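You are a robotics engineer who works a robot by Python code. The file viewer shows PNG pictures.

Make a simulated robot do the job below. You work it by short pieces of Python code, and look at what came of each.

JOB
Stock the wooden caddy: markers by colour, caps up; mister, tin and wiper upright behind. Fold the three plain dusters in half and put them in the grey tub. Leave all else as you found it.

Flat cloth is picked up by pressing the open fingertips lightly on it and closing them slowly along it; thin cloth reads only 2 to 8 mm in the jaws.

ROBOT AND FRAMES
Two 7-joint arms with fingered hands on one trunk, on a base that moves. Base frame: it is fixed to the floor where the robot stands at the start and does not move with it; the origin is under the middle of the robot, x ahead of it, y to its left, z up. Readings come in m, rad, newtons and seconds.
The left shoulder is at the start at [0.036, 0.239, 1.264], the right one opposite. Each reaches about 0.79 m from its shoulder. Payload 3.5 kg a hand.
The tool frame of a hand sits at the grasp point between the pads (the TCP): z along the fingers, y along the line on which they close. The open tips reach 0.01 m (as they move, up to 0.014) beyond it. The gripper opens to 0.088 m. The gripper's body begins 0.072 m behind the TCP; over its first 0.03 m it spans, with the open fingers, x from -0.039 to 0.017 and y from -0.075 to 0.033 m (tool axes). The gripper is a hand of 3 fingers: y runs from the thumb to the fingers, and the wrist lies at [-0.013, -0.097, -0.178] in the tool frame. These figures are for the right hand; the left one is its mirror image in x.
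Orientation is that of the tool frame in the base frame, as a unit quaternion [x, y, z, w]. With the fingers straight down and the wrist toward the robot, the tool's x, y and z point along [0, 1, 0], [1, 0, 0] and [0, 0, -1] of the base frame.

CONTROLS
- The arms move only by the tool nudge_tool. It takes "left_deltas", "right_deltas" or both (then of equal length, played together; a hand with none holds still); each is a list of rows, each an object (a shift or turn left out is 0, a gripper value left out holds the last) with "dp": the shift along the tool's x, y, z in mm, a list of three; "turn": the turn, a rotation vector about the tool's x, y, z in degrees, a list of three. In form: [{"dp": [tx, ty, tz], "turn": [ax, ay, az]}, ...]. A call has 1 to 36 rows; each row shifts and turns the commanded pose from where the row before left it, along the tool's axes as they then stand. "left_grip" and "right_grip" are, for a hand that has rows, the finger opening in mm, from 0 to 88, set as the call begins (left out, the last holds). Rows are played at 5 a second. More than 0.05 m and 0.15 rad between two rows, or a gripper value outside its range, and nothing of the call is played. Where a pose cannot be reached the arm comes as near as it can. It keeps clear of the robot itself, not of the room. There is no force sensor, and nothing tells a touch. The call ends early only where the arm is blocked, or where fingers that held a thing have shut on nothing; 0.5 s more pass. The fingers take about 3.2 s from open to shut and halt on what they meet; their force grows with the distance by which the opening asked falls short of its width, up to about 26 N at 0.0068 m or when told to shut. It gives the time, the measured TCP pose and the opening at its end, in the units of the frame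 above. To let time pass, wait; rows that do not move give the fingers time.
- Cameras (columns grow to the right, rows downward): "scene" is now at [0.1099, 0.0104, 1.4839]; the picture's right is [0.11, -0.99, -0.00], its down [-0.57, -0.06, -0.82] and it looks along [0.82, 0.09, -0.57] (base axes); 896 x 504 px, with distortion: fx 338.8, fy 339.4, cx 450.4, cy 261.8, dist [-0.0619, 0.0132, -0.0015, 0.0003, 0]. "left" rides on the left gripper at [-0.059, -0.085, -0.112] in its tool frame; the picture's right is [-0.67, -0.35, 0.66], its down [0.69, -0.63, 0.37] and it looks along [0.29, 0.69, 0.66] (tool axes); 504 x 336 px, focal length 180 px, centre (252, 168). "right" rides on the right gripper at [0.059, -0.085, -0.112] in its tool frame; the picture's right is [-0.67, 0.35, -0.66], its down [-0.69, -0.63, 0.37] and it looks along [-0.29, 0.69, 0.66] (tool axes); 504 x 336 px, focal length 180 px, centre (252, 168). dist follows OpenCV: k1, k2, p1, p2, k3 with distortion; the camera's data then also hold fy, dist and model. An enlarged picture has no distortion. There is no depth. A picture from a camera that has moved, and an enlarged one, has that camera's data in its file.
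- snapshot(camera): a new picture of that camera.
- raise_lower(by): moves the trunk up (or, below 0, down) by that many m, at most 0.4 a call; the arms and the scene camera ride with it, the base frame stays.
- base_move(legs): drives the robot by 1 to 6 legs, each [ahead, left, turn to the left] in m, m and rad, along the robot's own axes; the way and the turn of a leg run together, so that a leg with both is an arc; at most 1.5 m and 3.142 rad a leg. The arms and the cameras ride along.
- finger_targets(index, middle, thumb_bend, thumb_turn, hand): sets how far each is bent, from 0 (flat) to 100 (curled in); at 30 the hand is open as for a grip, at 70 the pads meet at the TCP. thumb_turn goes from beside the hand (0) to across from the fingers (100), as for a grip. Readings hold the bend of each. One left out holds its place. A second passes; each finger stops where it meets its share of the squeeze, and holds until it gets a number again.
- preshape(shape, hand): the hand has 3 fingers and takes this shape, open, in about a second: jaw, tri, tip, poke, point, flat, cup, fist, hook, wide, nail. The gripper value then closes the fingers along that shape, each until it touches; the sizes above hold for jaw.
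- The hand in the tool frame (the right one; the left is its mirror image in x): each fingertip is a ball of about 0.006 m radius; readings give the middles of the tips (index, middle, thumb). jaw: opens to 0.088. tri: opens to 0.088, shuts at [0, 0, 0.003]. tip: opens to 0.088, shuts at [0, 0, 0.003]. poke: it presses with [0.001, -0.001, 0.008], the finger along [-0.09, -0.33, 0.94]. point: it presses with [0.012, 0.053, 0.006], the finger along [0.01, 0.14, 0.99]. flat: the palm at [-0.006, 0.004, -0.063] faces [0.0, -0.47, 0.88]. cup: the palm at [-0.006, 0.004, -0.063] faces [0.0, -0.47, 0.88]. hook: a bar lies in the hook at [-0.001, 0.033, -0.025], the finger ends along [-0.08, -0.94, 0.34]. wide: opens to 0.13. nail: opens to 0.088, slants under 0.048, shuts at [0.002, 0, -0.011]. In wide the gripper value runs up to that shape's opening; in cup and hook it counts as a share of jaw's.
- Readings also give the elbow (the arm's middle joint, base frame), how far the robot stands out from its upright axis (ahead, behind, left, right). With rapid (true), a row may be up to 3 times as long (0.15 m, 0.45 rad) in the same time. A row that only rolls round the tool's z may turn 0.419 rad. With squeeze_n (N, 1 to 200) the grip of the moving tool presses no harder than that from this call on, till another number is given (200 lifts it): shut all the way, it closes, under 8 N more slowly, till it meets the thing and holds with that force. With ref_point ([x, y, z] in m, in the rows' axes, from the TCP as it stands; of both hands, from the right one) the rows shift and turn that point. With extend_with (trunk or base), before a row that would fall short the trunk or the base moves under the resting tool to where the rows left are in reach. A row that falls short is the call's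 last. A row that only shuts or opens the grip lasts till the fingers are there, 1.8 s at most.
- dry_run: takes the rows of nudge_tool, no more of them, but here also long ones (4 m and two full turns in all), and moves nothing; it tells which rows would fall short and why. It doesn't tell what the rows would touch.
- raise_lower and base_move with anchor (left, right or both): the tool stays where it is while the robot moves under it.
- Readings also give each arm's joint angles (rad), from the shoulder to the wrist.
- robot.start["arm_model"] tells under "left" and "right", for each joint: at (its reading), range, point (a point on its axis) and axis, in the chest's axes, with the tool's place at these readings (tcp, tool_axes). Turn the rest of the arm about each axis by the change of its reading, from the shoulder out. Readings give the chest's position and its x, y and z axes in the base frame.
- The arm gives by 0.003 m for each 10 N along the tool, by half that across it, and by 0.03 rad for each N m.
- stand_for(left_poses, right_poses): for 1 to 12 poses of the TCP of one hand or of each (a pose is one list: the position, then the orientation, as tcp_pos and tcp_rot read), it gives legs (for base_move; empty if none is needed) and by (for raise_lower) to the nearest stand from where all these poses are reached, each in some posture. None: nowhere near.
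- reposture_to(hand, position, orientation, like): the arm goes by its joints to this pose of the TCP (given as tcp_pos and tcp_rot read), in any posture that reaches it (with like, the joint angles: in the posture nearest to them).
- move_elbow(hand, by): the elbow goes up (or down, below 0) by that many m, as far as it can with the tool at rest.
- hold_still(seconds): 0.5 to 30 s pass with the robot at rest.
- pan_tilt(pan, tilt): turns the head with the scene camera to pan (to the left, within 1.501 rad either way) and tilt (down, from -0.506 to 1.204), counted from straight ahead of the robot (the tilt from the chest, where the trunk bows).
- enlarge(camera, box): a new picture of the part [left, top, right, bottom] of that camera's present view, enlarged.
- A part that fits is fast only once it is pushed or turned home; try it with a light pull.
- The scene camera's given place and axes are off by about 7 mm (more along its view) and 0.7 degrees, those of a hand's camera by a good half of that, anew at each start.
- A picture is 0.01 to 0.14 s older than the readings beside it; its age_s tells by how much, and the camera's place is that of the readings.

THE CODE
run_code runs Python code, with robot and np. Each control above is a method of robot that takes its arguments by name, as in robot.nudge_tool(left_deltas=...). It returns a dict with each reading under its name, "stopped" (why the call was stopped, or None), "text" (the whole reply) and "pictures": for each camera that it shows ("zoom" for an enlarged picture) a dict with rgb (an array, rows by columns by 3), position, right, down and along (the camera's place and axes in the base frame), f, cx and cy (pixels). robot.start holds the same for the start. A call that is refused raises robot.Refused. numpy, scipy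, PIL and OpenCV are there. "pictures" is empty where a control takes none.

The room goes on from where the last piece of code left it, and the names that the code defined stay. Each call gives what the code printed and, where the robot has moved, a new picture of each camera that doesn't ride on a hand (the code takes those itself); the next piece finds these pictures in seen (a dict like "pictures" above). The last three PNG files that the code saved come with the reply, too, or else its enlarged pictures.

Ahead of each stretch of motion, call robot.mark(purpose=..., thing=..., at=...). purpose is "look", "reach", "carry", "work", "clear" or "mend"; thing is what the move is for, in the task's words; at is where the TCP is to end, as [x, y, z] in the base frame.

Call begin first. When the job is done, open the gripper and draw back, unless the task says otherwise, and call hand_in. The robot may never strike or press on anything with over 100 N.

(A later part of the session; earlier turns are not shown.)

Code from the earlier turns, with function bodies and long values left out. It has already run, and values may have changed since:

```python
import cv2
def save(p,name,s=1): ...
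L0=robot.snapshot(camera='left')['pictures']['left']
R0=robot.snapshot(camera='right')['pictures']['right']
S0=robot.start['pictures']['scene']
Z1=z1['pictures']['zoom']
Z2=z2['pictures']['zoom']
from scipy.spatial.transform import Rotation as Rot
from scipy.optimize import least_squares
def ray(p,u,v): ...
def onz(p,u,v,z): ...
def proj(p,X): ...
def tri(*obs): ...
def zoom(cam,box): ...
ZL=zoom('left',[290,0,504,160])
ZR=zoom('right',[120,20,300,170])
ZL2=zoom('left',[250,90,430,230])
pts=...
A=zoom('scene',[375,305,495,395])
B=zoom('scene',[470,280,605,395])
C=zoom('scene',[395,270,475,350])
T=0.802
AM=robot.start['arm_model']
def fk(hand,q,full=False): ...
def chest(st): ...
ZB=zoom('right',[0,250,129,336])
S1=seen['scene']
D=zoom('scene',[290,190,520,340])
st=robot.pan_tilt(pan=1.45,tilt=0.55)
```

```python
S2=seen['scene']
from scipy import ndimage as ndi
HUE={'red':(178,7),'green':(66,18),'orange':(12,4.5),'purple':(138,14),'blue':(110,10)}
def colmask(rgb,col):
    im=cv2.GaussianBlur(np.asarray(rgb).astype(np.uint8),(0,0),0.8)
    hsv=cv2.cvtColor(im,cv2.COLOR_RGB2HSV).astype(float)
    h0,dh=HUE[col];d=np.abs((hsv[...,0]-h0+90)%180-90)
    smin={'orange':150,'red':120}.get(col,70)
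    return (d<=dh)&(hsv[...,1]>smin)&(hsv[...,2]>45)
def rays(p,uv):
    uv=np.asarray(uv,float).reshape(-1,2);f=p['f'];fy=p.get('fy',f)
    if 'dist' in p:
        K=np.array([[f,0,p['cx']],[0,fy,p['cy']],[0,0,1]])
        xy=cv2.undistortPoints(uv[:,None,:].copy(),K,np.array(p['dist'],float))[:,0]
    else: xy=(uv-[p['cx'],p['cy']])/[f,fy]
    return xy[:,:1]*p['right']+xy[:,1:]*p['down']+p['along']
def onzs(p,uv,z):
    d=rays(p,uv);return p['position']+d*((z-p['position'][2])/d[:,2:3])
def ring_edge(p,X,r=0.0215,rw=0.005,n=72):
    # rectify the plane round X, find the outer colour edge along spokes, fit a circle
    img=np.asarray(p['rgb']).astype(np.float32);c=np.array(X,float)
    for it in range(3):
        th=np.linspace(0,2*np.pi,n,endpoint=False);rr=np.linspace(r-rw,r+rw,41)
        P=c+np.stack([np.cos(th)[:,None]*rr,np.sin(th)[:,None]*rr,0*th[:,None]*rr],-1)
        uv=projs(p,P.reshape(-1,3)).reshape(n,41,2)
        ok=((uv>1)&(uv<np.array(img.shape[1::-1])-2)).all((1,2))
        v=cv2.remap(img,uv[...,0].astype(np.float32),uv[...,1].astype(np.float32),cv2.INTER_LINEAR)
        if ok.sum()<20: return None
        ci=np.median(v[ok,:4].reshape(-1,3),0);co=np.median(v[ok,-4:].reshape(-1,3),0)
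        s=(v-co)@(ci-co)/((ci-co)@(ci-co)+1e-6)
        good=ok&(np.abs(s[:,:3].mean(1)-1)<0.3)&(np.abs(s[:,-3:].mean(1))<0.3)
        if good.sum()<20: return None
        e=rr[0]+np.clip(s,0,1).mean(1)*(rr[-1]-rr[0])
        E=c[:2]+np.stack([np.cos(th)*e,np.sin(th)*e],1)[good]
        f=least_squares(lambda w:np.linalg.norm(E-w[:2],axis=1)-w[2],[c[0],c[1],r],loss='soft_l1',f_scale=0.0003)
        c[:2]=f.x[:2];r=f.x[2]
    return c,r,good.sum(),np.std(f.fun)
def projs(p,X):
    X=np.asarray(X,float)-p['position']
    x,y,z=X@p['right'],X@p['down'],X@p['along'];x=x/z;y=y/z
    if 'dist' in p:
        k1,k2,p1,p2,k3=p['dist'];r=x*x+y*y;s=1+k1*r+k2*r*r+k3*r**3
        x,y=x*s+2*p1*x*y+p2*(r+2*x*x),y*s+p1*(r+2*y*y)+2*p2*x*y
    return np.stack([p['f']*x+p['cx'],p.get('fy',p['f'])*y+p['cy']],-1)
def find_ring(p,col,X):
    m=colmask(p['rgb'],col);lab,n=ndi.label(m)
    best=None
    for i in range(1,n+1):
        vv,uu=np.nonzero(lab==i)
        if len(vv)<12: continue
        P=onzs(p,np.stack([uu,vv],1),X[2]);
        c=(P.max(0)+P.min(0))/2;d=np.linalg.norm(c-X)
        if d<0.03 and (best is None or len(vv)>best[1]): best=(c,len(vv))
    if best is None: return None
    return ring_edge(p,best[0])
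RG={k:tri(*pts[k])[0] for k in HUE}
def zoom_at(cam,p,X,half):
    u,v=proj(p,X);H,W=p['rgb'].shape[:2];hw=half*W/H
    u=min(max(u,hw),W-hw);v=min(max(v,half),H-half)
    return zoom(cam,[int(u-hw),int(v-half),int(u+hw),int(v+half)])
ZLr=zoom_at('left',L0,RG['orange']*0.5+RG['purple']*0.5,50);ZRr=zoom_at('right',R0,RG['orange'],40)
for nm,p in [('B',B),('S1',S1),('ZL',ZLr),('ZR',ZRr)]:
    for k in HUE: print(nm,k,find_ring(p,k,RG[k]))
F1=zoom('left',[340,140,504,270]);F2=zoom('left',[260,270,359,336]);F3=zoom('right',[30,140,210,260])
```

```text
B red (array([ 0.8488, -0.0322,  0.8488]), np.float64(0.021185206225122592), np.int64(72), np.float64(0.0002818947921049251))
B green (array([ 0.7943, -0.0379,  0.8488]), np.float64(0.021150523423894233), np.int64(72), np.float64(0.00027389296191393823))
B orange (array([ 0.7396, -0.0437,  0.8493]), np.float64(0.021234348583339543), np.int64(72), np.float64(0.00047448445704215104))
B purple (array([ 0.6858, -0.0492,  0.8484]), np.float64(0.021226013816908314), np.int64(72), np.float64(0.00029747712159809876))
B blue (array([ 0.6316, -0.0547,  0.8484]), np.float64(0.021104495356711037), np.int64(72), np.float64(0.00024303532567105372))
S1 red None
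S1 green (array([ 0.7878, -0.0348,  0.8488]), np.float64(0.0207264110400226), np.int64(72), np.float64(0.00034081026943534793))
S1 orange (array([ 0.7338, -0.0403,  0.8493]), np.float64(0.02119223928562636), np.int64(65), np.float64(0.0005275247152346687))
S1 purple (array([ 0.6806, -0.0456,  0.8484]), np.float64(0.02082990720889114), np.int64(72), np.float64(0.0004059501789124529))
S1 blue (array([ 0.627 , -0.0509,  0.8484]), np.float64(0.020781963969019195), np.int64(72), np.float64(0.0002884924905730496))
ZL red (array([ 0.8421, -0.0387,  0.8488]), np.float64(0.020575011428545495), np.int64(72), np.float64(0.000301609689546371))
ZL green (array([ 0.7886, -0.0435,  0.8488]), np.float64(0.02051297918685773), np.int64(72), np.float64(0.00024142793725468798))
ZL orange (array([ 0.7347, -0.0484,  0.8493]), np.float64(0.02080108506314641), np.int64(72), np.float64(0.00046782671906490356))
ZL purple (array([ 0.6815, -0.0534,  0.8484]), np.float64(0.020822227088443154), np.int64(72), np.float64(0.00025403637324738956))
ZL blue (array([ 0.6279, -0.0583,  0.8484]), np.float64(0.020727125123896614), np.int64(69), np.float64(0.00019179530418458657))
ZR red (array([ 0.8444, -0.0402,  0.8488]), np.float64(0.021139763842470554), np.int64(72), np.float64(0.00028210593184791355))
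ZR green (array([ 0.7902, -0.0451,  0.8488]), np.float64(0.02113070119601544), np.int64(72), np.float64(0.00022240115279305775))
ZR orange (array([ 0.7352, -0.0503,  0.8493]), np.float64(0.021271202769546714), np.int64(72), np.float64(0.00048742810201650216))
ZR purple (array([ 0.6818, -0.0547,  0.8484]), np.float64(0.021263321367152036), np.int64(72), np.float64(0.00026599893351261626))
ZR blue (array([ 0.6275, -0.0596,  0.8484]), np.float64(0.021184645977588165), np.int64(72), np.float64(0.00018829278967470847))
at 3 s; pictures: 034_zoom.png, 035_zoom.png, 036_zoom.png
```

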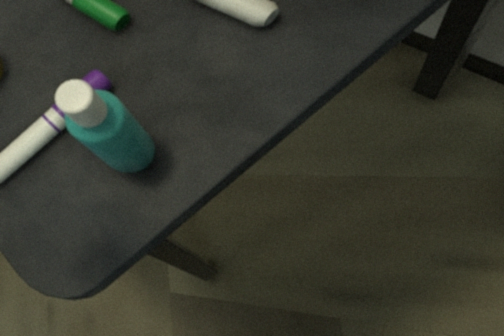

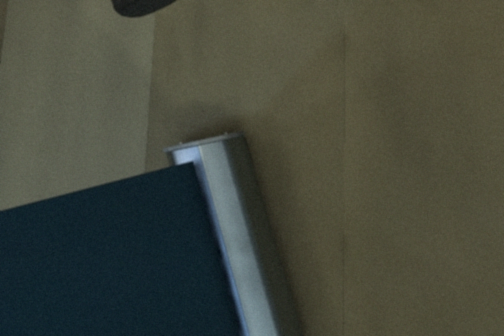

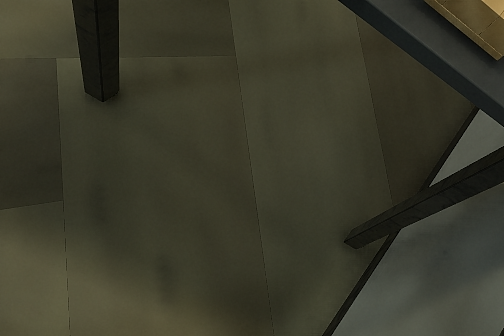

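```python
OBS=[] # (cam, pic(no rgb), uv, name, sigma_px, stand)
def slim(p): return {k:v for k,v in p.items() if k!='rgb'}
def addobs(cam,p,uv,name,sig,stand=0): OBS.append((cam,slim(p),np.array(uv,float),name,sig,stand))
for cam,p,sg in [('scene',B,1.0),('scene',S1,0.4),('left',ZLr,0.7),('right',ZRr,0.7)]:
    for k in HUE:
        r=find_ring(p,k,RG[k])
        if r is not None: addobs(cam,p,proj(p,r[0]),'ring_'+k,sg)
addobs('scene',D,(753,341),'f_leg',2);addobs('right',F3,(103,101),'f_leg',2)
addobs('scene',D,(735,333),'f_legL',2);addobs('right',F3,(85,92),'f_legL',2)
addobs('right',F3,(345,241),'f_leg2',2);addobs('left',F1,(415,90),'f_leg2',3);addobs('scene',S1,(592.5,338),'f_leg2',1.5)
for k in ('cNL_top','cNL_bot','cFL_top','cFR_top'):
    for cam,(p,u,v) in zip(('scene','left','right'),pts[k]): addobs(cam,p,(u,v),k,1.5)
# far features seen at two head poses / by the left camera
addobs('scene',S0,(171,100),'fan',0.8);addobs('scene',S2,(756.5,110),'fan',0.8)
addobs('scene',S0,(231,98),'wb',0.8);addobs('scene',S2,(826,122),'wb',0.8)
addobs('scene',S0,(221,123),'cab',0.8);addobs('scene',S2,(788,142),'cab',0.8)
CAL={c:np.zeros(6) for c in ('scene','left','right')}
SIG={'scene':[0.004,0.004,0.007]+[np.radians(0.5)]*3,'left':[0.003]*3+[np.radians(0.3)]*3,'right':[0.003]*3+[np.radians(0.3)]*3}
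STANDS={0:np.zeros(3)}
def corr(p,e):
    Rm=np.stack([p['right'],p['down'],p['along']],1);R2=Rm@Rot.from_rotvec(e[3:]).as_matrix()
    q=dict(p);q['position']=p['position']+Rm@e[:3];q['right'],q['down'],q['along']=R2.T;return q
def cal(p,cam): return corr(p,CAL[cam])
LM={}
def toS(X,s): # landmark -> told frame of this stand
    c,sn=np.cos(s[2]),np.sin(s[2]);d=X[:2]-[0.8,0.0]
    return np.array([0.8+c*d[0]-sn*d[1]+s[0],sn*d[0]+c*d[1]+s[1],X[2]])
def bundle(verbose=True):
    names=sorted({o[3] for o in OBS});sts=sorted({o[5] for o in OBS}-{0})
    for n in names:
        if n not in LM:
            oo=[(o[1],*o[2]) for o in OBS if o[3]==n]
            if n.startswith('f_'): LM[n]=onz(*oo[0],0)
            elif n in('fan','wb','cab'): o,d=ray(*oo[0]);LM[n]=o+4*d
            else: LM[n]=tri(*oo)[0]
    for s in sts: STANDS.setdefault(s,np.zeros(3))
    x0=np.concatenate([CAL[c] for c in CAL]+[LM[n] for n in names]+[STANDS[s] for s in sts])
    def un(x):
        C={c:x[6*i:6*i+6] for i,c in enumerate(CAL)};L={n:x[18+3*i:21+3*i] for i,n in enumerate(names)}
        S={s:x[18+3*len(names)+3*i:21+3*len(names)+3*i] for i,s in enumerate(sts)};S[0]=np.zeros(3);return C,L,S
    def res(x):
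        C,L,S=un(x);r=[];cache={}
        for cam,p,uv,n,sg,s in OBS:
            key=(cam,p['f'],p['cx'],p['cy'],*p['position'],*p['along'])
            if key not in cache: cache[key]=corr(p,C[cam])
            r+=list((proj(cache[key],toS(L[n],S[s]))-uv)/sg)
        for c in C: r+=list(C[c]/SIG[c])
        zs=[L[n][2] for n in names if n.startswith('ring_') or n.endswith('_top')]
        r+=list((np.array(zs)-np.mean(zs))/0.0002)
        for n in names:
            if n.startswith('f_'): r.append(L[n][2]/0.001)
            if n in('fan','wb','cab'): r.append((np.linalg.norm(L[n][:2])-4.3)/0.5)
        for s in sts: r+=list(S[s]/[0.02,0.02,0.02])
        return np.array(r)
    f=least_squares(res,x0,x_scale=0.01,loss='soft_l1',f_scale=2)
    C,L,S=un(f.x);CAL.update(C);LM.update(L);STANDS.update(S)
    cov=np.linalg.inv(f.jac.T@f.jac);sd=np.sqrt(np.diag(cov))
    if verbose:
        print('rms',np.sqrt(np.mean(f.fun[:2*len(OBS)]**2)))
        for i,c in enumerate(C): print(c,C[c][:3]*1000,np.degrees(C[c][3:]),'sd',sd[6*i:6*i+3]*1000)
        for i,n in enumerate(names): print(n,L[n],(sd[18+3*i:21+3*i]*1000).round(1))
        print(S)
bundle()
Dc=cal(D,'scene')
for n,uv in {'foot tip1':(331,308),'foot tip2':(348,301),'root2':(321,236),'base end':(438,143),'base 2':(205,312)}.items(): print(n,onz(Dc,*uv,0.0))
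F2c=cal(F2,'left')
print('base end L',[onz(F2c,243,133,z) for z in (0,0.03)],onz(F2c,303,333,0),onz(F2c,303,333,0.03),'sheet',onz(F2c,193,162,0.09))
ZBc=cal(ZB,'right')
print('wheel',[[onz(ZBc,u,v,z) for z in (0.03,0.06,0.1)] for u,v in [(198,232),(170,272),(125,315)]])
```

```text
rms 0.45355451755691656
scene [-0.6931  1.8386  0.9637] [-0.2489  0.6448  0.2689] sd [2.3001 2.7344 1.7553]
left [-1.4837 -0.0777 -4.3141] [-0.0701  0.4982  0.0709] sd [2.6321 2.0096 2.9096]
right [-1.1018  1.6485  1.2556] [ 0.0513  0.0273 -0.0863] sd [1.5143 1.877  2.3743]
cFL_top [ 0.871  -0.0112  0.8503] [5.5 2.7 3.5]
cFR_top [ 0.8834 -0.1545  0.8503] [5.5 2.6 3.5]
cNL_bot [ 0.5843 -0.0378  0.8055] [3.3 2.2 4.1]
cNL_top [ 0.5832 -0.0371  0.8503] [3.2 2.1 3.5]
cab [3.6291 2.8455 0.6888] [260.  200.8  56.6]
f_leg [ 0.5938  0.1734 -0.    ] [4.8 4.3 1. ]
f_leg2 [ 0.6434 -0.2781 -0.0001] [4.9 5.1 1. ]
f_legL [ 0.5898  0.1997 -0.    ] [4.8 4.3 1. ]
fan [2.8925 2.6456 1.0367] [182.  164.1  29.9]
ring_blue [ 0.6231 -0.0613  0.8503] [3.4 2.1 3.5]
ring_green [ 0.784  -0.0467  0.8503] [4.6 2.3 3.5]
ring_orange [ 0.7305 -0.0518  0.8503] [4.2 2.2 3.5]
ring_purple [ 0.6768 -0.0564  0.8503] [3.8 2.1 3.5]
ring_red [ 0.8375 -0.0418  0.8503] [5.1 2.5 3.5]
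wb [3.3457 2.4198 0.9666] [218.4 154.4  34.9]
{0: array([0., 0., 0.])}
foot tip1 [0.3136 0.6812 0.    ]
foot tip2 [0.3346 0.6682 0.    ]
root2 [ 0.3904  0.7633 -0.    ]
base end [0.6025 0.7164 0.    ]
base 2 [0.2127 0.8226 0.    ]
base end L [array([0.5979, 0.7208, 0.    ]), array([0.5944, 0.7058, 0.03  ])] [0.431  0.7635 0.    ] [0.4318 0.7475 0.03  ] sheet [0.5897 0.746  0.09  ]
wheel [[array([ 0.2115, -0.1912,  0.03  ]), array([ 0.2149, -0.1899,  0.06  ]), array([ 0.2194, -0.1881,  0.1   ])], [array([ 0.183 , -0.1979,  0.03  ]), array([ 0.1872, -0.1964,  0.06  ]), array([ 0.1927, -0.1944,  0.1   ])], [array([ 0.1509, -0.1954,  0.03  ]), array([ 0.1559, -0.1939,  0.06  ]), array([ 0.1626, -0.192 ,  0.1   ])]]
at 3 s; pictures: none, as the robot has not moved
```

```python
Ac,Bc,Cc,Z1c,Z2c=[cal(p,'scene') for p in (A,B,C,Z1,Z2)];ZL2c=cal(ZL2,'left');ZLc=cal(ZL,'left');ZRc=cal(ZR,'right')
T=0.8045;TOP=0.8503
def mk(p,cap,base,r=0.0095):
    a=onz(p,*cap,T+r);b=onz(p,*base,T+r);d=a-b
    return a,b,np.linalg.norm(d),np.degrees(np.arctan2(d[1],d[0]))
print('green',mk(Ac,(547,263),(546,62)))
print('orange',mk(Ac,(642,168),(670,402)))
print('purple',mk(Ac,(449,302),(162,291)))
print('red',mk(Bc,(581,271),(551,124)))
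print('blue',mk(Bc,(607,121),(661,270)))
def wid(p,a,b,z): return np.linalg.norm(onz(p,*a,z)-onz(p,*b,z))
print('cap dia',wid(Ac,(527,235),(567,235),T+.01),'body',wid(Ac,(528,110),(564,110),T+.01))
print('hole dia',wid(Bc,(273,350),(315,350),TOP),'h1',wid(Bc,(335,82),(395,83),TOP),'h2',wid(Bc,(340,156),(427,157),TOP))
print('h1',onz(Bc,365,82.5,TOP),'h2',onz(Bc,383.5,156,TOP))
print('slot',[onz(Bc,*uv,TOP) for uv in [(373,237),(433,237),(471,373),(406,373)]])
# mister
print('mister top',tri((Ac,358,217),(ZL2c,246,209)),'base front',onz(Ac,371,442,T),'w',wid(Ac,(321,290),(407,290),0.90),wid(Ac,(329,410),(412,410),T))
print('tin top',tri((Ac,321,61),(ZL2c,130,163)),'front',onz(Ac,327,190,T),'w',wid(Ac,(268,62),(374,62),0.872))
print('wiper top',tri((Cc,385,80),(ZL2c,79,90)),tri((Cc,570,103),(ZL2c,137,33)))
print('wiper bottom front',onz(Cc,374,210,T),onz(Cc,556,236,T))
print('h2 depth',[onz(Bc,383,167,z) for z in (0.81,0.815,0.82)],onz(Bc,381,126,TOP))
print('slot depth',[onz(Bc,384,282,z) for z in (0.81,0.815,0.82)])
G1=zoom('left',[255,95,375,175]);G2=zoom('right',[55,0,205,100]);G3=zoom('left',[290,140,390,220])
```

```text
green (array([0.668 , 0.0588, 0.814 ]), array([0.796 , 0.0706, 0.814 ]), np.float64(0.12852870859355905), np.float64(-174.73419109228482))
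orange (array([0.729 , 0.0188, 0.814 ]), array([0.5997, 0.0011, 0.814 ]), np.float64(0.1304620877446488), np.float64(7.801834479114443))
purple (array([0.6424, 0.1   , 0.814 ]), array([0.6367, 0.2277, 0.814 ]), np.float64(0.12783215927072974), np.float64(-87.42208143343244))
red (array([ 0.7261, -0.2382,  0.814 ]), array([ 0.8549, -0.2432,  0.814 ]), np.float64(0.12885042189210777), np.float64(177.7868461755228))
blue (array([ 0.8613, -0.2811,  0.814 ]), array([ 0.7313, -0.2859,  0.814 ]), np.float64(0.1300889198395122), np.float64(2.130700562728733))
cap dia 0.018299508278289692 body 0.01771342356408897
hole dia 0.022423200684104475 h1 0.0391580847893212 h2 0.05347521477017593
h1 [ 0.8436 -0.1151  0.8503] h2 [ 0.7756 -0.1214  0.8503]
slot [array([ 0.7077, -0.1097,  0.8503]), array([ 0.7109, -0.1443,  0.8503]), array([ 0.6161, -0.1535,  0.8503]), array([ 0.613 , -0.1195,  0.8503])]
mister top (array([0.5937, 0.1265, 0.9214]), array([0.0004, 0.0004])) base front [0.5757 0.1242 0.8045] w 0.03328824221724415 0.03510333574770128
tin top (array([0.7266, 0.1696, 0.8724]), array([0.0006, 0.0006])) front [0.71   0.1677 0.8045] w 0.049113006506314706
wiper top (array([0.909 , 0.1657, 0.8335]), array([0.0027, 0.0027])) (array([0.873 , 0.0724, 0.8562]), array([0.002, 0.002]))
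wiper bottom front [0.8514 0.1631 0.8045] [0.8414 0.0759 0.8045]
h2 depth [array([ 0.8078, -0.1287,  0.81  ]), array([ 0.8026, -0.1276,  0.815 ]), array([ 0.7974, -0.1266,  0.82  ])] [ 0.8026 -0.1221  0.8503]
slot depth [array([ 0.7103, -0.1212,  0.81  ]), array([ 0.7058, -0.1202,  0.815 ]), array([ 0.7014, -0.1192,  0.82  ])]
at 3 s; pictures: 037_zoom.png, 038_zoom.png, 039_zoom.png
```

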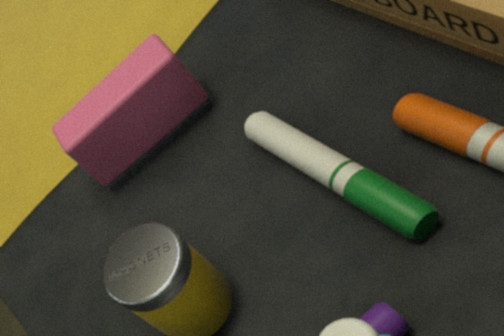

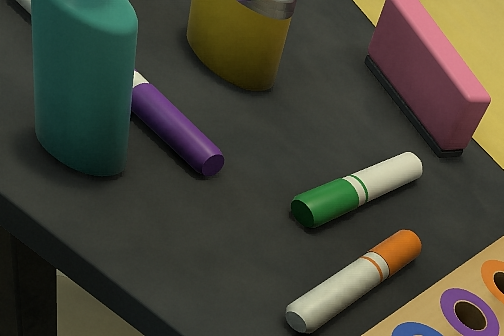

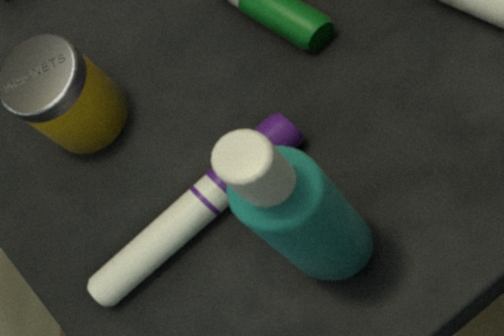

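```python
import time
def Rtool(yaw=0,tilt=0,roll=0):
    # fingers down, tool y along heading yaw; roll leans the fingers forward (about tool x), tilt about tool y
    R0_=np.array([[0,1,0],[1,0,0],[0,0,-1]],float).T
    return Rot.from_euler('z',yaw,degrees=True).as_matrix()@R0_@Rot.from_euler('x',-roll,degrees=True).as_matrix()@Rot.from_euler('y',tilt,degrees=True).as_matrix()
def quat(R): return [float(v) for v in Rot.from_matrix(R).as_quat()]
print(Rtool(0,0,20))
t=time.time()
for roll in (0,20):
  for x in (0.62,0.66,0.70,0.72,0.74,0.78,0.82):
    r=robot.stand_for(right_poses=[[x,-0.22,0.815]+quat(Rtool(0,0,roll))]);print(roll,x,r['text'].replace('\n',' '))
print(time.time()-t)
r=robot.dry_run(right_deltas=[{'dp':[0,300,215]}]);print(r['text'])
r=robot.dry_run(right_deltas=[{'dp':[0,200,215]}]);print(r['text'])
```

```text
[[ 0.      0.9397  0.342 ]
 [ 1.      0.      0.    ]
 [ 0.      0.342  -0.9397]]
0 0.62 legs: [] by: -0.2
0 0.66 legs: [] by: -0.2
0 0.7 legs: [] by: -0.3
0 0.72 legs: [[0.075, 0.0, 0.0]] by: -0.2
0 0.74 legs: [[0.15, 0.0, 0.0]] by: -0.1
0 0.78 legs: [[0.075, 0.0, 0.0]] by: -0.3
0 0.82 legs: [[0.225, 0.0, 0.0]] by: -0.1
20 0.62 legs: [] by: -0.1
20 0.66 legs: [] by: -0.2
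20 0.7 legs: [] by: -0.2
20 0.72 legs: [] by: -0.3
20 0.74 legs: [] by: -0.3
20 0.78 legs: [[0.075, 0.0, 0.0]] by: -0.2
20 0.82 legs: [[0.075, 0.0, 0.0]] by: -0.3
1.4277210235595703
right hand would fall short: row 1 (row 1: the arm is stretched; short by 0.057 m and 0.0 rad; the last pose is in reach with the trunk moved by -0.15 m; with extend_with the robot looks for a place from which the rows are in reach)
right fingertips at the last pose, as now bent (base frame): [[0.77, -0.195, 0.815], [0.771, -0.209, 0.814], [0.671, -0.2, 0.816]]
every row is in reach
right fingertips at the last pose, as now bent (base frame): [[0.67, -0.195, 0.815], [0.671, -0.209, 0.814], [0.571, -0.2, 0.816]]
at 3 s; pictures: scene
```

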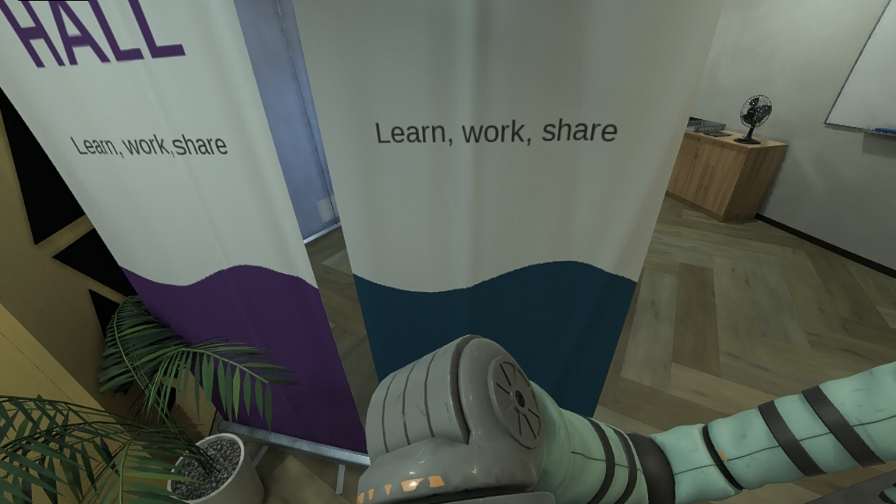

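```python
for dy in (240,260,280,300,320,340,360,380,400,430):
    r=robot.dry_run(right_deltas=[{'dp':[0,dy,215]}]);print(0.422+dy/1000,r['text'].split('\n')[0][:230])
print(r.keys())
```

```text
0.6619999999999999 every row is in reach
0.6819999999999999 right hand would fall short: row 1 (row 1: the arm is stretched; short by 0.021 m and 0.0 rad; the last pose is in reach with the trunk moved by -0.1 m; with extend_with the robot looks for a place from which the rows are in reach
0.702 right hand would fall short: row 1 (row 1: the arm is stretched; short by 0.039 m and 0.0 rad; the last pose is in reach with the trunk moved by -0.15 m; with extend_with the robot looks for a place from which the rows are in reac
0.722 right hand would fall short: row 1 (row 1: the arm is stretched; short by 0.057 m and 0.0 rad; the last pose is in reach with the trunk moved by -0.15 m; with extend_with the robot looks for a place from which the rows are in reac
0.742 right hand would fall short: row 1 (row 1: the arm is stretched; short by 0.075 m and 0.0 rad; the last pose is in reach with the trunk moved by -0.2 m; with extend_with the robot looks for a place from which the rows are in reach
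0.762 right hand would fall short: row 1 (row 1: the arm is stretched; short by 0.094 m and 0.0 rad; the last pose is in reach with the trunk moved by -0.25 m; with extend_with the robot looks for a place from which the rows are in reac
0.782 right hand would fall short: row 1 (row 1: the arm is stretched; short by 0.112 m and 0.0 rad; the last pose is in reach with the trunk moved by -0.25 m; with extend_with the robot looks for a place from which the rows are in reac
0.802 right hand would fall short: row 1 (row 1: the arm is stretched; short by 0.131 m and 0.0 rad; the last pose is in reach with the trunk moved by -0.3 m; with extend_with the robot looks for a place from which the rows are in reach
0.8220000000000001 right hand would fall short: row 1 (row 1: the arm is stretched; short by 0.149 m and 0.0 rad; the last pose is in reach with the trunk moved by -0.25 m; with extend_with the robot looks for a place from which the rows are in reac
0.852 right hand would fall short: row 1 (row 1: the arm is stretched; short by 0.177 m and 0.0 rad; the last pose is in reach with the trunk moved by -0.3 m; with extend_with the robot looks for a place from which the rows are in reach
dict_keys(['stopped', 'text', 'right hand would fall short', 'right fingertips at the last pose, as now bent (base frame)', 'pictures'])
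at 3 s; pictures: scene
```

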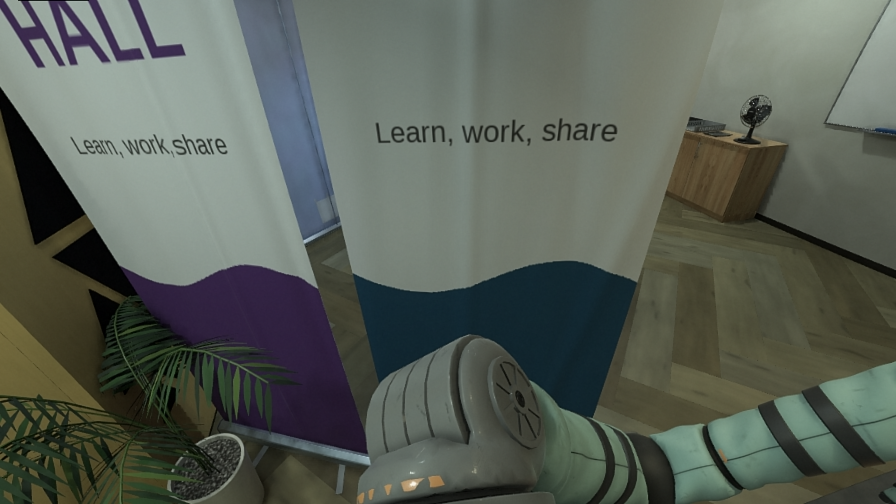

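```python
for dy in (450,470,490,510,540,570,600,650,700):
    r=robot.dry_run(right_deltas=[{'dp':[0,dy,215]}]);print(round(0.422+dy/1000,3),r['text'].split('\n')[0][68:330])
```

```text
0.872 rt by 0.195 m and 0.0 rad; no clear posture reaches the last pose from here; it does with the base 0.1 m ahead and 0.0 to the left and the trunk moved by -0.3; with extend_with the robot looks for a place from which the rows are in reach)
0.892 rt by 0.214 m and 0.0 rad; no clear posture reaches the last pose from here; it does with the base 0.1 m ahead and 0.0 to the left and the trunk moved by -0.3; with extend_with the robot looks for a place from which the rows are in reach)
0.912 rt by 0.232 m and 0.0 rad; no clear posture reaches the last pose from here; it does with the base 0.2 m ahead and 0.0 to the left and the trunk moved by -0.15; with extend_with the robot looks for a place from which the rows are in reach)
0.932 rt by 0.251 m and 0.0 rad; no clear posture reaches the last pose from here; it does with the base 0.2 m ahead and 0.0 to the left and the trunk moved by -0.3; with extend_with the robot looks for a place from which the rows are in reach)
0.962 rt by 0.28 m and 0.0 rad; no clear posture reaches the last pose from here; it does with the base 0.2 m ahead and 0.0 to the left and the trunk moved by -0.3; with extend_with the robot looks for a place from which the rows are in reach)
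0.992 rt by 0.309 m and 0.0 rad; no clear posture reaches the last pose from here; it does with the base 0.2 m ahead and 0.0 to the left and the trunk moved by -0.3; with extend_with the robot looks for a place from which the rows are in reach)
1.022 rt by 0.336 m and 0.0 rad; no clear posture reaches the last pose from here; it does with the base 0.3 m ahead and 0.0 to the left and the trunk moved by -0.15; with extend_with the robot looks for a place from which the rows are in reach)
1.072 rt by 0.385 m and 0.0 rad; no clear posture reaches the last pose from here; it does with the base 0.3 m ahead and 0.0 to the left and the trunk moved by -0.3; with extend_with the robot looks for a place from which the rows are in reach)
1.122 rt by 0.432 m and 0.0 rad; no clear posture reaches the last pose from here; it does with the base 0.45 m ahead and 0.0 to the left and the trunk moved by -0.15; with extend_with the robot looks for a place from which the rows are in reach)
at 3 s; pictures: scene
```

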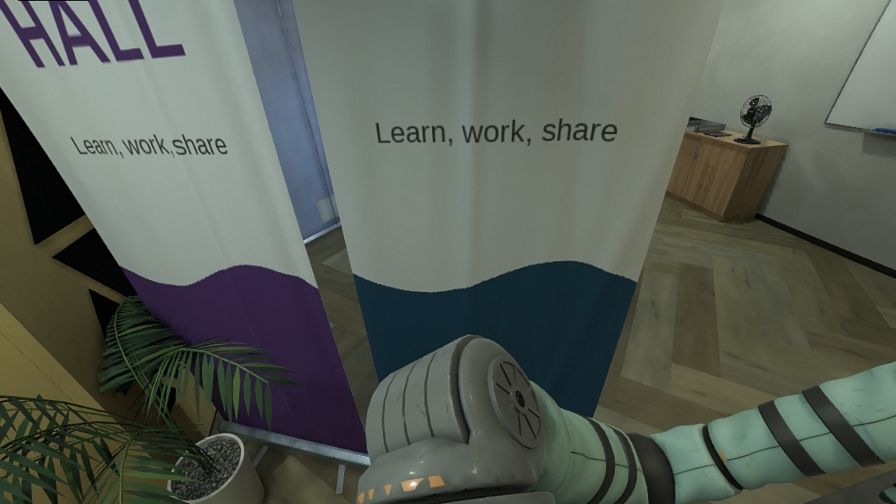

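```python
S2c=cal(S2,'scene');S1c=cal(S1,'scene');S0c=cal(S0,'scene');L0c=cal(L0,'left');R0c=cal(R0,'right')
def azline(p,uv):
    o,d=ray(p,*uv);return o[:2],d[:2]/np.linalg.norm(d[:2])
def inter(a,b):
    t=np.linalg.solve(np.stack([a[1],-b[1]],1),b[0]-a[0]);return a[0]+t[0]*a[1]
for a in [(S0c,(0,75)),(S0c,(155,315)),(S2c,(722,0)),(S2c,(640,282)),(S2c,(596,410))]:
    print('sheet end',inter(azline(*a),azline(F2c,(0,210))),inter(azline(*a),azline(F2c,(193,162))))
print('other banner foot',onz(S2c,339,491,0),onz(S2c,365,462,0),'pot',onz(S2c,245,500,0.05))
Z1c_edge=[onz(Z1c,*uv,T) for uv in [(26,400),(60,245),(95,90),(60,438),(400,438),(800,440)]]+[onz(Z2c,*uv,T) for uv in [(140,85),(400,76),(680,100)]]
print(np.array(Z1c_edge))
print('wall',[onz(R0c,u/2,v/2,0.0) for u,v in [(192,671),(330,455),(400,362)]],onz(cal(F3,'right'),335,335,0.06),onz(cal(F3,'right'),480,112,0.06))
def segpts(a,b,ds=0.01):
    a,b=np.array(a,float),np.array(b,float);n=int(np.linalg.norm(b-a)/ds)+2;return a+(b-a)*np.linspace(0,1,n)[:,None]
low=np.vstack([segpts((0.587,0.204),(0.621,0.207)),segpts((0.587,0.204),(0.59,0.17)),segpts((0.60,0.712),(-0.15,0.915)),segpts((0.60,0.712),(0.622,0.79)),segpts((0.335,0.668),(0.39,0.763)),segpts((0.314,0.68),(0.335,0.668))])
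high=segpts((0.59,0.745),(-0.15,0.945))
tab=np.vstack([segpts((0.555,0.245),(1.42,0.325)),segpts((0.555,0.245),(0.53,0.21)),segpts((0.53,0.21),(0.58,-0.31))])
bp=np.array([(0.235,-0.12),(0.235,0.12),(0.217,0.197),(-0.212,0.197),(-0.23,0.12),(-0.23,-0.12),(-0.212,-0.197),(0.217,-0.197)])
bn=np.roll(bp,-1,0)-bp;bn=np.stack([bn[:,1],-bn[:,0]],1);bn/=np.linalg.norm(bn,axis=1)[:,None];bo=(bn*bp).sum(1)
xs=np.arange(0.1,1.0,0.01);ys=np.arange(0.25,0.62,0.005);hs=np.radians(np.arange(-100,31,2.5))
CL=np.zeros((len(hs),len(xs),len(ys)))
XY=np.stack(np.meshgrid(xs,ys,indexing='ij'),-1)
for i,h in enumerate(hs):
    Rm=np.array([[np.cos(h),-np.sin(h)],[np.sin(h),np.cos(h)]])
    loc=lambda P:(P[None,None]-XY[:,:,None])@Rm
    c1=((loc(low)@bn.T)-bo).max(-1).min(-1)
    Hh=loc(high[:40]);c2=np.minimum(np.linalg.norm(Hh-[0.03,0.235],axis=-1).min(-1)-0.075,np.linalg.norm(Hh-[0.25,0.26],axis=-1).min(-1)-0.055)
    c3=np.linalg.norm(loc(tab),axis=-1).min(-1)-0.14
    CL[i]=np.minimum(np.minimum(c1,c2),c3)
for i,h in enumerate(hs):
    if i%2==0: print(round(np.degrees(h)),round(CL[i].max(1).min(),3),end=' | ')
for thr in np.arange(0.05,0,-0.002):
    lab,n=ndi.label(CL>thr)
    s=set(lab[:,0].ravel())&set(lab[:,-1].ravel())-{0}
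    if s: print('\nbest',thr);break
m=np.isin(lab,list(s))
for j in range(0,len(xs),5):
    c=np.where(m[:,j],CL[:,j],-1);a,b=np.unravel_index(c.argmax(),c.shape);print(round(xs[j],2),round(ys[b],3),round(np.degrees(hs[a]),1),round(c.max(),3))
```

```text
sheet end [0.592  0.7382] [0.5863 0.7296]
sheet end [0.5965 0.7594] [0.5906 0.7503]
sheet end [0.5925 0.7406] [0.5874 0.7348]
sheet end [0.5918 0.7372] [0.5867 0.7314]
sheet end [0.594  0.7476] [0.5888 0.7416]
other banner foot [-0.4013  0.7952  0.    ] [-0.3023  0.9021  0.    ] pot [-0.758   0.7829  0.05  ]
[[ 0.5556  0.2467  0.8045]
 [ 0.6914  0.261   0.8045]
 [ 0.8734  0.2792  0.8045]
 [ 0.53    0.2161  0.8045]
 [ 0.5506 -0.006   0.8045]
 [ 0.5733 -0.2666  0.8045]
 [ 1.3956  0.3265  0.8045]
 [ 1.4439  0.0368  0.8045]
 [ 1.4141 -0.2716  0.8045]]
wall [array([ 0.1969, -0.391 ,  0.    ]), array([ 0.6672, -0.336 ,  0.    ]), array([ 1.0507, -0.3235,  0.    ])] [ 0.4922 -0.3659  0.06  ] [ 1.0255 -0.3174  0.06  ]
-100 -0.017 | -95 -0.008 | -90 -0.001 | -85 0.007 | -80 0.014 | -75 0.009 | -70 0.002 | -65 -0.006 | -60 -0.015 | -55 -0.022 | -50 -0.029 | -45 -0.027 | -40 -0.023 | -35 -0.014 | -30 -0.005 | -25 -0.012 | -20 -0.022 | -15 -0.013 | -10 0.003 | -5 0.011 | 0 0.014 | 5 0.011 | 10 0.009 | 15 0.004 | 20 -0.004 | 25 -0.009 | 30 -0.013 | 
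best 0.01399999999999997
0.1 0.25 -10.0 0.253
0.15 0.25 -100.0 0.214
0.2 0.26 -100.0 0.194
0.25 0.295 -100.0 0.151
0.3 0.33 -100.0 0.108
0.35 0.365 -100.0 0.064
0.4 0.4 -57.5 0.031
0.45 0.425 5.0 0.035
0.5 0.425 12.5 0.035
0.55 0.435 22.5 0.03
0.6 0.46 -15.0 0.042
0.65 0.455 -7.5 0.051
0.7 0.46 0.0 0.055
0.75 0.465 -52.5 0.057
0.8 0.485 -47.5 0.072
0.85 0.51 27.5 0.097
0.9 0.54 -100.0 0.12
0.95 0.585 -100.0 0.162
at 3 s; pictures: none, as the robot has not moved
```

```python
RNG={h:np.array(AM[h]['range']) for h in AM}
def jac(h,q):
    p,R,P,Ax=fk(h,q,True);return p,R,P,np.vstack([np.cross(Ax,p-P).T,Ax.T])
def ik(h,q0,p_t,R_t,it=60,pref=0.05):
    q=np.array(q0,float);lo,hi=RNG[h].T;mid=(lo+hi)/2;W=np.array([1,1,1,.25,.25,.25])
    for k in range(it):
        p,R,P,J=jac(h,q);e=np.r_[p_t-p,Rot.from_matrix(R_t@R.T).as_rotvec()]*W;J=J*W[:,None]
        Jp=J.T@np.linalg.inv(J@J.T+2e-4*np.eye(6));dq=Jp@e
        if k<it*0.5:
            u=(q-mid)/((hi-lo)/2);dq+=(np.eye(7)-Jp@J)@(-pref*u**7)
        q=np.clip(q+dq/max(1,np.abs(dq).max()/0.2),lo+0.02,hi-0.02)
        if k>3 and np.linalg.norm(e)<2e-4: break
    p,R,P,J=jac(h,q)
    return q,np.linalg.norm(p_t-p),np.linalg.norm(Rot.from_matrix(R_t@R.T).as_rotvec()),P
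def interp(a,b,dp=0.04,dr=0.13,n=None):
    rv=Rot.from_matrix(b[1]@a[1].T).as_rotvec()
    n=n or int(max(np.linalg.norm(b[0]-a[0])/dp,np.linalg.norm(rv)/dr))+1
    return [(a[0]+(b[0]-a[0])*t,Rot.from_rotvec(rv*t).as_matrix()@a[1]) for t in np.arange(1,n+1)/n]
def simpath(h,q,c,Rc,poses,show=True):
    p,R=fk(h,q);cur=(c+Rc@p,Rc@R);out=[]
    for tg in poses:
        worst=0;mm=9
        for P_,R_ in interp(cur,tg):
            q,ep,er,P=ik(h,q,Rc.T@(P_-c),Rc.T@R_,20);worst=max(worst,ep+0.25*er)
            mm=min(mm,np.min(np.minimum(q-RNG[h][:,0],RNG[h][:,1]-q)))
        cur=tg;out.append((q,worst,mm))
        if show: print('  q',q.round(2),'err %.3f marg %.2f'%(worst,mm),'elb',(c+Rc@P[3]).round(2),'wr',(c+Rc@P[5]).round(2))
    return out
ez=np.array([0,0,1.])
def hd(a): return np.array([np.cos(np.radians(a)),np.sin(np.radians(a)),0])
def Rxz(x,z): return np.stack([x,np.cross(z,x),z],1)
def Rpick(m,s,th):
    t=np.radians(th);return Rxz(s*(np.cos(t)*m-np.sin(t)*ez),-np.cos(t)*ez-np.sin(t)*m)
def Rins(az,s,th):
    t=np.radians(th);h=hd(az);return Rxz(s*(np.cos(t)*ez+np.sin(t)*h),np.cos(t)*h-np.sin(t)*ez)
MK={'green':(np.array([0.732,0.0647,0.814]),-174.7),'orange':(np.array([0.664,0.010,0.814]),7.8),'purple':(np.array([0.6395,0.164,0.814]),-87.4),'red':(np.array([0.7905,-0.2407,0.814]),177.8),'blue':(np.array([0.796,-0.2835,0.814]),2.1)}
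def fakechest(x,y,hdg,fwd,z,pitch):
    Rz=Rot.from_euler('z',hdg,degrees=True).as_matrix();return np.array([x,y,z])+Rz@[fwd,0,0],Rz@Rot.from_euler('y',pitch).as_matrix()
c,Rc=fakechest(0.86,0.49,-84,0.05,1.10,0.3)
for col,h,s,th,az in [('orange','right',1,25,-55),('green','left',-1,25,-115),('red','left',-1,25,-115),('blue','right',1,25,-70),('purple','right',1,10,-65),('purple','left',1,10,-160),('purple','right',-1,25,-10)]:
    print(col,h,s);P,a=MK[col];Rp=Rpick(hd(a),s,th);hole=LM['ring_'+col]
    simpath(h,st[h+'_joint angles'],c,Rc,[(P+[0,0,.1],Rp),(P,Rp),(P+[0,0,.1],Rp),(hole+[0,0,0.09],Rins(az,s,th)),(hole+[0,0,0.04],Rins(az,s,th))])
```

```text
orange right 1
  q [ 0.71 -0.11  0.05  2.41  0.6  -2.77  0.71] err 0.000 marg 0.09 elb [0.7  0.24 0.82] wr [0.71 0.11 1.08]
  q [ 0.42  0.18 -0.18  2.31  0.47 -2.28  0.79] err 0.000 marg 0.12 elb [0.6 0.3 0.8] wr [0.71 0.11 0.98]
  q [ 0.71 -0.14  0.06  2.41  0.52 -2.7   0.62] err 0.000 marg 0.10 elb [0.71 0.25 0.82] wr [0.71 0.11 1.08]
  q [ 0.38 -0.17 -0.06  2.42  0.01 -1.49  1.81] err 0.000 marg 0.03 elb [0.7  0.34 0.8 ] wr [0.71 0.14 1.  ]
  q [ 0.25 -0.08 -0.12  2.34 -0.08 -1.28  1.9 ] err 0.000 marg 0.13 elb [0.66 0.37 0.79] wr [0.71 0.14 0.95]
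green left -1
  q [ 1.06 -0.38 -0.54  1.36  0.37 -2.84  1.76] err 0.233 marg 0.02 elb [0.96 0.24 0.9 ] wr [0.75 0.08 1.01]
  q [ 1.19 -0.38 -0.91  1.14  0.9  -2.77  2.16] err 0.182 marg 0.02 elb [0.95 0.23 0.92] wr [0.68 0.13 0.97]
  q [ 1.06 -0.38 -0.55  1.35  0.39 -2.84  1.78] err 0.227 marg 0.02 elb [0.96 0.24 0.9 ] wr [0.75 0.08 1.02]
  q [ 0.91 -0.27 -0.79  1.64 -0.22 -2.01  2.9 ] err 0.197 marg 0.02 elb [0.99 0.26 0.86] wr [0.77 0.15 1.  ]
  q [ 0.81 -0.26 -0.82  1.57 -0.34 -1.86  2.92] err 0.000 marg 0.08 elb [1.   0.28 0.85] wr [0.77 0.15 0.95]
red left -1
  q [ 1.99 -0.27 -0.73  0.05  0.63 -1.3   0.98] err 0.082 marg 0.02 elb [0.92 0.16 1.11] wr [ 0.78 -0.09  1.08]
  q [ 1.82 -0.3  -0.96  0.05  0.64 -1.15  1.05] err 0.096 marg 0.02 elb [0.92 0.17 1.06] wr [ 0.78 -0.08  0.99]
  q [ 1.99 -0.27 -0.96  0.05  0.85 -1.29  0.98] err 0.089 marg 0.02 elb [0.92 0.16 1.1 ] wr [ 0.78 -0.08  1.08]
  q [ 2.91 -0.38  2.55  2.49  1.63 -1.08  0.04] err 1.738 marg 0.02 elb [0.87 0.26 1.26] wr [1.13 0.18 1.17]
  q [ 2.95 -0.38  2.55  2.49  2.84 -1.54 -1.44] err 1.268 marg 0.02 elb [0.87 0.27 1.27] wr [1.13 0.18 1.18]
blue right 1
  q [ 1.65  0.19 -0.33  0.52  0.42 -1.59  0.84] err 0.000 marg 0.30 elb [0.73 0.07 1.05] wr [ 0.86 -0.18  1.08]
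  q [ 1.64  0.11 -0.47  0.19  0.33 -1.2   0.84] err 0.006 marg 0.16 elb [0.75 0.08 1.04] wr [ 0.85 -0.18  0.98]
  q [ 1.65  0.19 -0.35  0.52  0.44 -1.59  0.84] err 0.000 marg 0.28 elb [0.72 0.07 1.05] wr [ 0.86 -0.18  1.08]
  q [ 0.39  0.01  0.12  2.43  0.03 -1.59  2.03] err 0.000 marg 0.09 elb [0.64 0.32 0.79] wr [0.66 0.13 1.  ]
  q [ 0.26  0.04  0.05  2.34 -0.08 -1.37  2.09] err 0.000 marg 0.13 elb [0.62 0.36 0.79] wr [0.66 0.13 0.95]
purple right 1
  q [ 0.71 -0.38  0.08  2.49 -0.56 -2.84  1.64] err 0.104 marg 0.02 elb [0.78 0.27 0.84] wr [0.72 0.14 1.09]
  q [ 0.28 -0.38 -0.05  2.4  -0.16 -2.84  2.06] err 0.099 marg 0.02 elb [0.75 0.37 0.81] wr [0.73 0.15 0.99]
  q [ 0.71 -0.38  0.08  2.49 -0.56 -2.84  1.64] err 0.104 marg 0.02 elb [0.78 0.27 0.84] wr [0.72 0.14 1.09]
  q [ 0.25  0.17 -0.14  2.39 -0.25 -1.25  2.38] err 0.093 marg 0.02 elb [0.59 0.36 0.79] wr [0.69 0.15 0.96]
  q [ 0.15  0.15 -0.16  2.27 -0.42 -1.04  2.44] err 0.000 marg 0.18 elb [0.59 0.39 0.79] wr [0.69 0.15 0.91]
purple left 1
  q [ 1.28 -0.27 -0.72  1.53  1.52 -1.94  0.61] err 0.000 marg 0.13 elb [0.97 0.19 0.93] wr [0.74 0.12 1.09]
  q [ 1.12 -0.21 -0.9   1.45  1.35 -1.65  0.36] err 0.000 marg 0.16 elb [1.   0.21 0.89] wr [0.74 0.13 0.99]
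  q [ 1.38 -0.17 -0.82  1.54  1.58 -1.78  0.61] err 0.000 marg 0.20 elb [0.99 0.17 0.95] wr [0.74 0.13 1.09]
  q [ 1.35 -0.09 -0.33  0.85  2.19 -1.58 -2.32] err 0.000 marg 0.26 elb [1.02 0.15 0.95] wr [ 0.87 -0.09  0.98]
  q [ 1.33 -0.14 -0.29  0.7   2.17 -1.61 -2.47] err 0.000 marg 0.26 elb [1.01 0.16 0.95] wr [ 0.87 -0.09  0.93]
purple right -1
  q [ 0.4   1.06  0.14  2.23  2.8  -2.21  0.37] err 0.045 marg 0.02 elb [0.38 0.27 0.94] wr [0.55 0.07 1.07]
  q [ 0.26  0.89  0.02  2.13  2.49 -2.19  0.12] err 0.000 marg 0.17 elb [0.41 0.31 0.9 ] wr [0.55 0.07 0.97]
  q [ 0.38  1.19  0.08  2.23  2.74 -2.02  0.2 ] err 0.000 marg 0.12 elb [0.37 0.28 0.98] wr [0.55 0.07 1.07]
  q [ 0.98  1.01 -0.3   1.25  2.84 -2.39 -1.84] err 0.173 marg 0.02 elb [0.44 0.15 0.99] wr [ 0.5  -0.13  1.04]
  q [ 0.92  0.92 -0.28  1.19  2.84 -2.41 -1.92] err 0.150 marg 0.02 elb [0.46 0.16 0.96] wr [ 0.5  -0.13  0.98]
at 3 s; pictures: none, as the robot has not moved
```

```python
_M={}
for h in AM:
    m=AM[h];a=np.array(m['axis']);a/=np.linalg.norm(a,axis=1)[:,None]
    K=np.array([[[0,-v[2],v[1]],[v[2],0,-v[0]],[-v[1],v[0],0]] for v in a])
    U,_,Vt=np.linalg.svd(np.array(m['tool_axes']).T)
    _M[h]=(a,np.array(m['point']),K,K@K,np.array(m['at']),np.array(m['tcp']),U@Vt)
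I3=np.eye(3)
def fk(h,q,full=False):
    a,p,K,K2,at,tcp,TA=_M[h];d=np.asarray(q)-at
    Ri=I3+np.sin(d)[:,None,None]*K+(1-np.cos(d))[:,None,None]*K2;ti=p-np.einsum('ijk,ik->ij',Ri,p)
    R=I3;t=np.zeros(3);P=np.empty((7,3));Ax=np.empty((7,3))
    for i in range(7):
        P[i]=R@p[i]+t;Ax[i]=R@a[i];t=t+R@ti[i];R=R@Ri[i]
    return (R@tcp+t,R@TA,P,Ax) if full else (R@tcp+t,R@TA)
def rlog(R): return cv2.Rodrigues(R)[0].ravel()
def ik(h,q0,p_t,R_t,it=60,pref=0.15):
    q=np.array(q0,float);lo,hi=RNG[h].T;W=np.array([1,1,1,.25,.25,.25])
    for k in range(it):
        p,R,P,J=jac(h,q);e=np.r_[p_t-p,rlog(R_t@R.T)]*W;J=J*W[:,None]
        if k>2 and np.linalg.norm(e)<3e-4: break
        Jp=J.T@np.linalg.inv(J@J.T+2e-4*np.eye(6));dq=Jp@e
        if k<3:
            g=np.clip(1-(q-lo)/0.45,0,1)**2-np.clip(1-(hi-q)/0.45,0,1)**2;dq+=(np.eye(7)-Jp@J)@(pref*g)
        q=np.clip(q+dq/max(1,np.abs(dq).max()/0.2),lo+0.02,hi-0.02)
    p,R,P,J=jac(h,q)
    return q,np.linalg.norm(p_t-p),np.linalg.norm(rlog(R_t@R.T)),P
def tryit(stand,col,h,s,th,azs,z=1.26,fwd=-0.015):
    c,Rc=fakechest(*stand,fwd,z,0.04);P,a=MK[col];m=hd(a);P=P+m*0.01;Rp=Rpick(m,s,th);hole=LM['ring_'+col]
    o=simpath(h,robot.start[h+'_joint angles'],c,Rc,[(P+[0,0,.08],Rp),(P,Rp),(P+[0,0,.08],Rp)],False)
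    e=max(v[1] for v in o[1:]);mm=min(v[2] for v in o[1:])
    if e>0.003: return 'pick fails %.3f'%e
    txt='pick marg %.2f |'%mm
    for az in azs:
        o2=simpath(h,o[-1][0],c,Rc,[(hole+[0,0,0.09],Rins(az,s,th)),(hole+[0,0,0.04],Rins(az,s,th))],False)
        e=max(v[1] for v in o2)
        txt+=' %d:%s'%(az,'x' if e>0.003 else '%.2f'%min(v[2] for v in o2))
    return txt
t=time.time()
for stand in [(0.34,0.35,-50),(0.62,0.462,-80),(0.72,0.485,-84)]:
    print(stand)
    for col,h,s,th,azs in [('green','left',-1,10,(-84,-110,-130)),('green','left',-1,25,(-84,-110,-130)),('green','right',-1,40,(-84,-40,0,45)),('orange','right',1,10,(-84,-60,-30)),('orange','right',1,25,(-84,-60,-30)),('orange','left',1,40,(-84,-130,-170)),
        ('purple','left',-1,10,(-84,-110,-130)),('purple','left',1,5,(-84,-130,-170)),('purple','right',1,5,(-84,-60,-30)),('purple','right',-1,25,(-84,-40,0))]:
        print('  ',col,h,s,th,tryit(stand,col,h,s,th,azs,1.22))
print(time.time()-t)
```

```text
(0.34, 0.35, -50)
   green left -1 10 pick marg 0.60 | -84:x -110:0.28 -130:0.39
   green left -1 25 pick marg 0.57 | -84:0.18 -110:0.37 -130:0.52
   green right -1 40 pick marg 0.22 | -84:0.26 -40:0.29 0:x 45:x
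   orange right 1 10 pick marg 0.09 | -84:x -60:x -30:x
   orange right 1 25 pick fails 0.060
   orange left 1 40 pick marg 0.37 | -84:0.41 -130:x -170:x
   purple left -1 10 pick marg 0.08 | -84:x -110:0.12 -130:0.12
   purple left 1 5 pick marg 0.31 | -84:0.21 -130:x -170:x
   purple right 1 5 pick fails 0.966
   purple right -1 25 pick marg 0.30 | -84:0.35 -40:0.36 0:0.36
(0.62, 0.462, -80)
   green left -1 10 pick marg 0.43 | -84:x -110:0.11 -130:0.38
   green left -1 25 pick marg 0.38 | -84:x -110:0.30 -130:0.41
   green right -1 40 pick marg 0.34 | -84:0.38 -40:0.36 0:x 45:x
   orange right 1 10 pick marg 0.32 | -84:x -60:x -30:0.17
   orange right 1 25 pick marg 0.27 | -84:x -60:0.02 -30:0.29
   orange left 1 40 pick marg 0.37 | -84:0.41 -130:0.43 -170:x
   purple left -1 10 pick fails 0.292
   purple left 1 5 pick marg 0.36 | -84:0.36 -130:0.32 -170:x
   purple right 1 5 pick fails 0.245
   purple right -1 25 pick marg 0.26 | -84:0.28 -40:0.26 0:x
(0.72, 0.485, -84)
   green left -1 10 pick marg 0.29 | -84:x -110:x -130:0.25
   green left -1 25 pick marg 0.22 | -84:x -110:0.12 -130:0.26
   green right -1 40 pick marg 0.35 | -84:0.39 -40:0.41 0:x 45:x
   orange right 1 10 pick marg 0.43 | -84:x -60:x -30:0.28
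   orange right 1 25 pick marg 0.42 | -84:x -60:0.25 -30:0.37
   orange left 1 40 pick marg 0.33 | -84:0.38 -130:0.39 -170:x
   purple left -1 10 pick fails 0.472
   purple left 1 5 pick marg 0.31 | -84:0.31 -130:0.14 -170:x
   purple right 1 5 pick fails 0.126
   purple right -1 25 pick marg 0.31 | -84:0.29 -40:0.28 0:x
2.1442418098449707
at 3 s; pictures: none, as the robot has not moved
```

```python
def clear_at(x,y,h):
    Rm=np.array([[np.cos(h),-np.sin(h)],[np.sin(h),np.cos(h)]]);loc=lambda P:(P-[x,y])@Rm
    c1=((loc(low)@bn.T)-bo).max(-1).min()
    Hh=loc(high);c2=min(np.linalg.norm(Hh-[0.03,0.235],axis=-1).min()-0.075,np.linalg.norm(Hh-[0.25,0.26],axis=-1).min()-0.055)
    c3=np.linalg.norm(loc(tab),axis=-1).min()-0.14
    hands=np.array([[0.49,-0.22],[0.62,0.19],[0.33,-0.27],[0.03,-0.31]])@Rm.T+[x,y]
    c4=(hands[:,1]-(-0.41+0.09*hands[:,0])).min()
    return np.round([c1,c2,c3,c4],3)
def rot2(a): return np.array([[np.cos(a),-np.sin(a)],[np.sin(a),np.cos(a)]])
def leg_to(cur,tgt):
    th=tgt[2]-cur[2];d=rot2(-cur[2])@(np.array(tgt[:2])-cur[:2])
    v=rot2(-th/2)@d/np.sinc(th/2/np.pi);return [float(v[0]),float(v[1]),float(th)]
def leg_path(cur,leg,n=10):
    out=[]
    for t in np.linspace(0,1,n+1):
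        th=leg[2]*t;d=rot2(cur[2]+th/2)@np.array(leg[:2])*t*np.sinc(th/2/np.pi);out.append((cur[0]+d[0],cur[1]+d[1],cur[2]+th))
    return out
cur=np.array([0,0,0.]);tg=np.array([0.14,0.26,np.radians(-20)])
lg=leg_to(cur,tg);print(lg)
for p in leg_path(cur,lg,4): print(np.round(p,3),clear_at(*p))
lg2=leg_to(tg,[0.27,0.385,np.radians(-80)])
for p in leg_path(tg,lg2,5): print(np.round(p,3),clear_at(*p))
robot.mark(purpose='look',thing='table and the gap beside it',at=list(st['left_tcp_pos']))
robot.pan_tilt(pan=0.3,tilt=1.0)
robot.mark(purpose='reach',thing='markers (drive to the long side of the table)',at=[0.72,0.25,1.07])
st=robot.base_move(legs=[lg]);print(st['text'])
```

```text
[0.09319699623330129, 0.2817892149860635, -0.3490658503988659]
[0. 0. 0.] [0.357 0.502 0.408 0.097]
[ 0.026  0.069 -0.087] [0.317 0.444 0.375 0.152]
[ 0.059  0.136 -0.175] [0.275 0.39  0.336 0.193]
[ 0.097  0.2   -0.262] [0.238 0.339 0.294 0.224]
[ 0.14   0.26  -0.349] [0.204 0.279 0.253 0.248]
[ 0.14   0.26  -0.349] [0.204 0.279 0.253 0.248]
[ 0.154  0.295 -0.559] [0.183 0.257 0.245 0.218]
[ 0.175  0.326 -0.768] [0.154 0.246 0.233 0.204]
[ 0.203  0.352 -0.977] [0.079 0.247 0.217 0.207]
[ 0.235  0.372 -1.187] [0.026 0.26  0.197 0.221]
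[ 0.27   0.385 -1.396] [0.037 0.284 0.173 0.167]
time: 7.2
left_tcp_pos: [0.7201, 0.2507, 1.0729]
left_tcp_rot: [0.821, 0.571, -0.002, -0.001]
left_width: 0.0877
left_shape: jaw
left_bend: [30.0, 30.0, 30.0, 97.0]
left_fingertips: [[-0.0048, 0.0493, 0.0029], [0.0094, 0.0497, 0.0032], [0.0005, -0.0502, 0.0012]]
left_joint angles: [0.75, 0.187, -0.017, 1.772, 0.948, -2.279, 1.072]
left_elbow: [0.468, 0.426, 1.055]
right_tcp_pos: [0.4672, -0.0678, 1.0305]
right_tcp_rot: [0.821, 0.571, -0.001, 0.0]
right_width: 0.0877
right_shape: jaw
right_bend: [30.0, 30.0, 30.0, 97.0]
right_fingertips: [[0.005, 0.0496, 0.0019], [-0.0093, 0.0504, 0.0033], [-0.0005, -0.0498, 0.0005]]
right_joint angles: [0.374, -0.127, 0.082, 2.274, 0.826, -2.496, 0.904]
right_elbow: [0.208, 0.031, 0.9849]
trunk travel left (down, up): [-0.335, 0.119]
robot x, y, heading: [0.1397, 0.2628, -0.35]
stands out: [0.61, 0.23, 0.32, 0.3]
chest position: [0.1263, 0.2719, 1.2601]
chest axes: [[0.9371, -0.3464, -0.0423], [0.3467, 0.938, -0.0014], [0.0402, -0.0134, 0.9991]]
head pan, tilt: [0.3, 1.002]
at 7 s; pictures: scene
```

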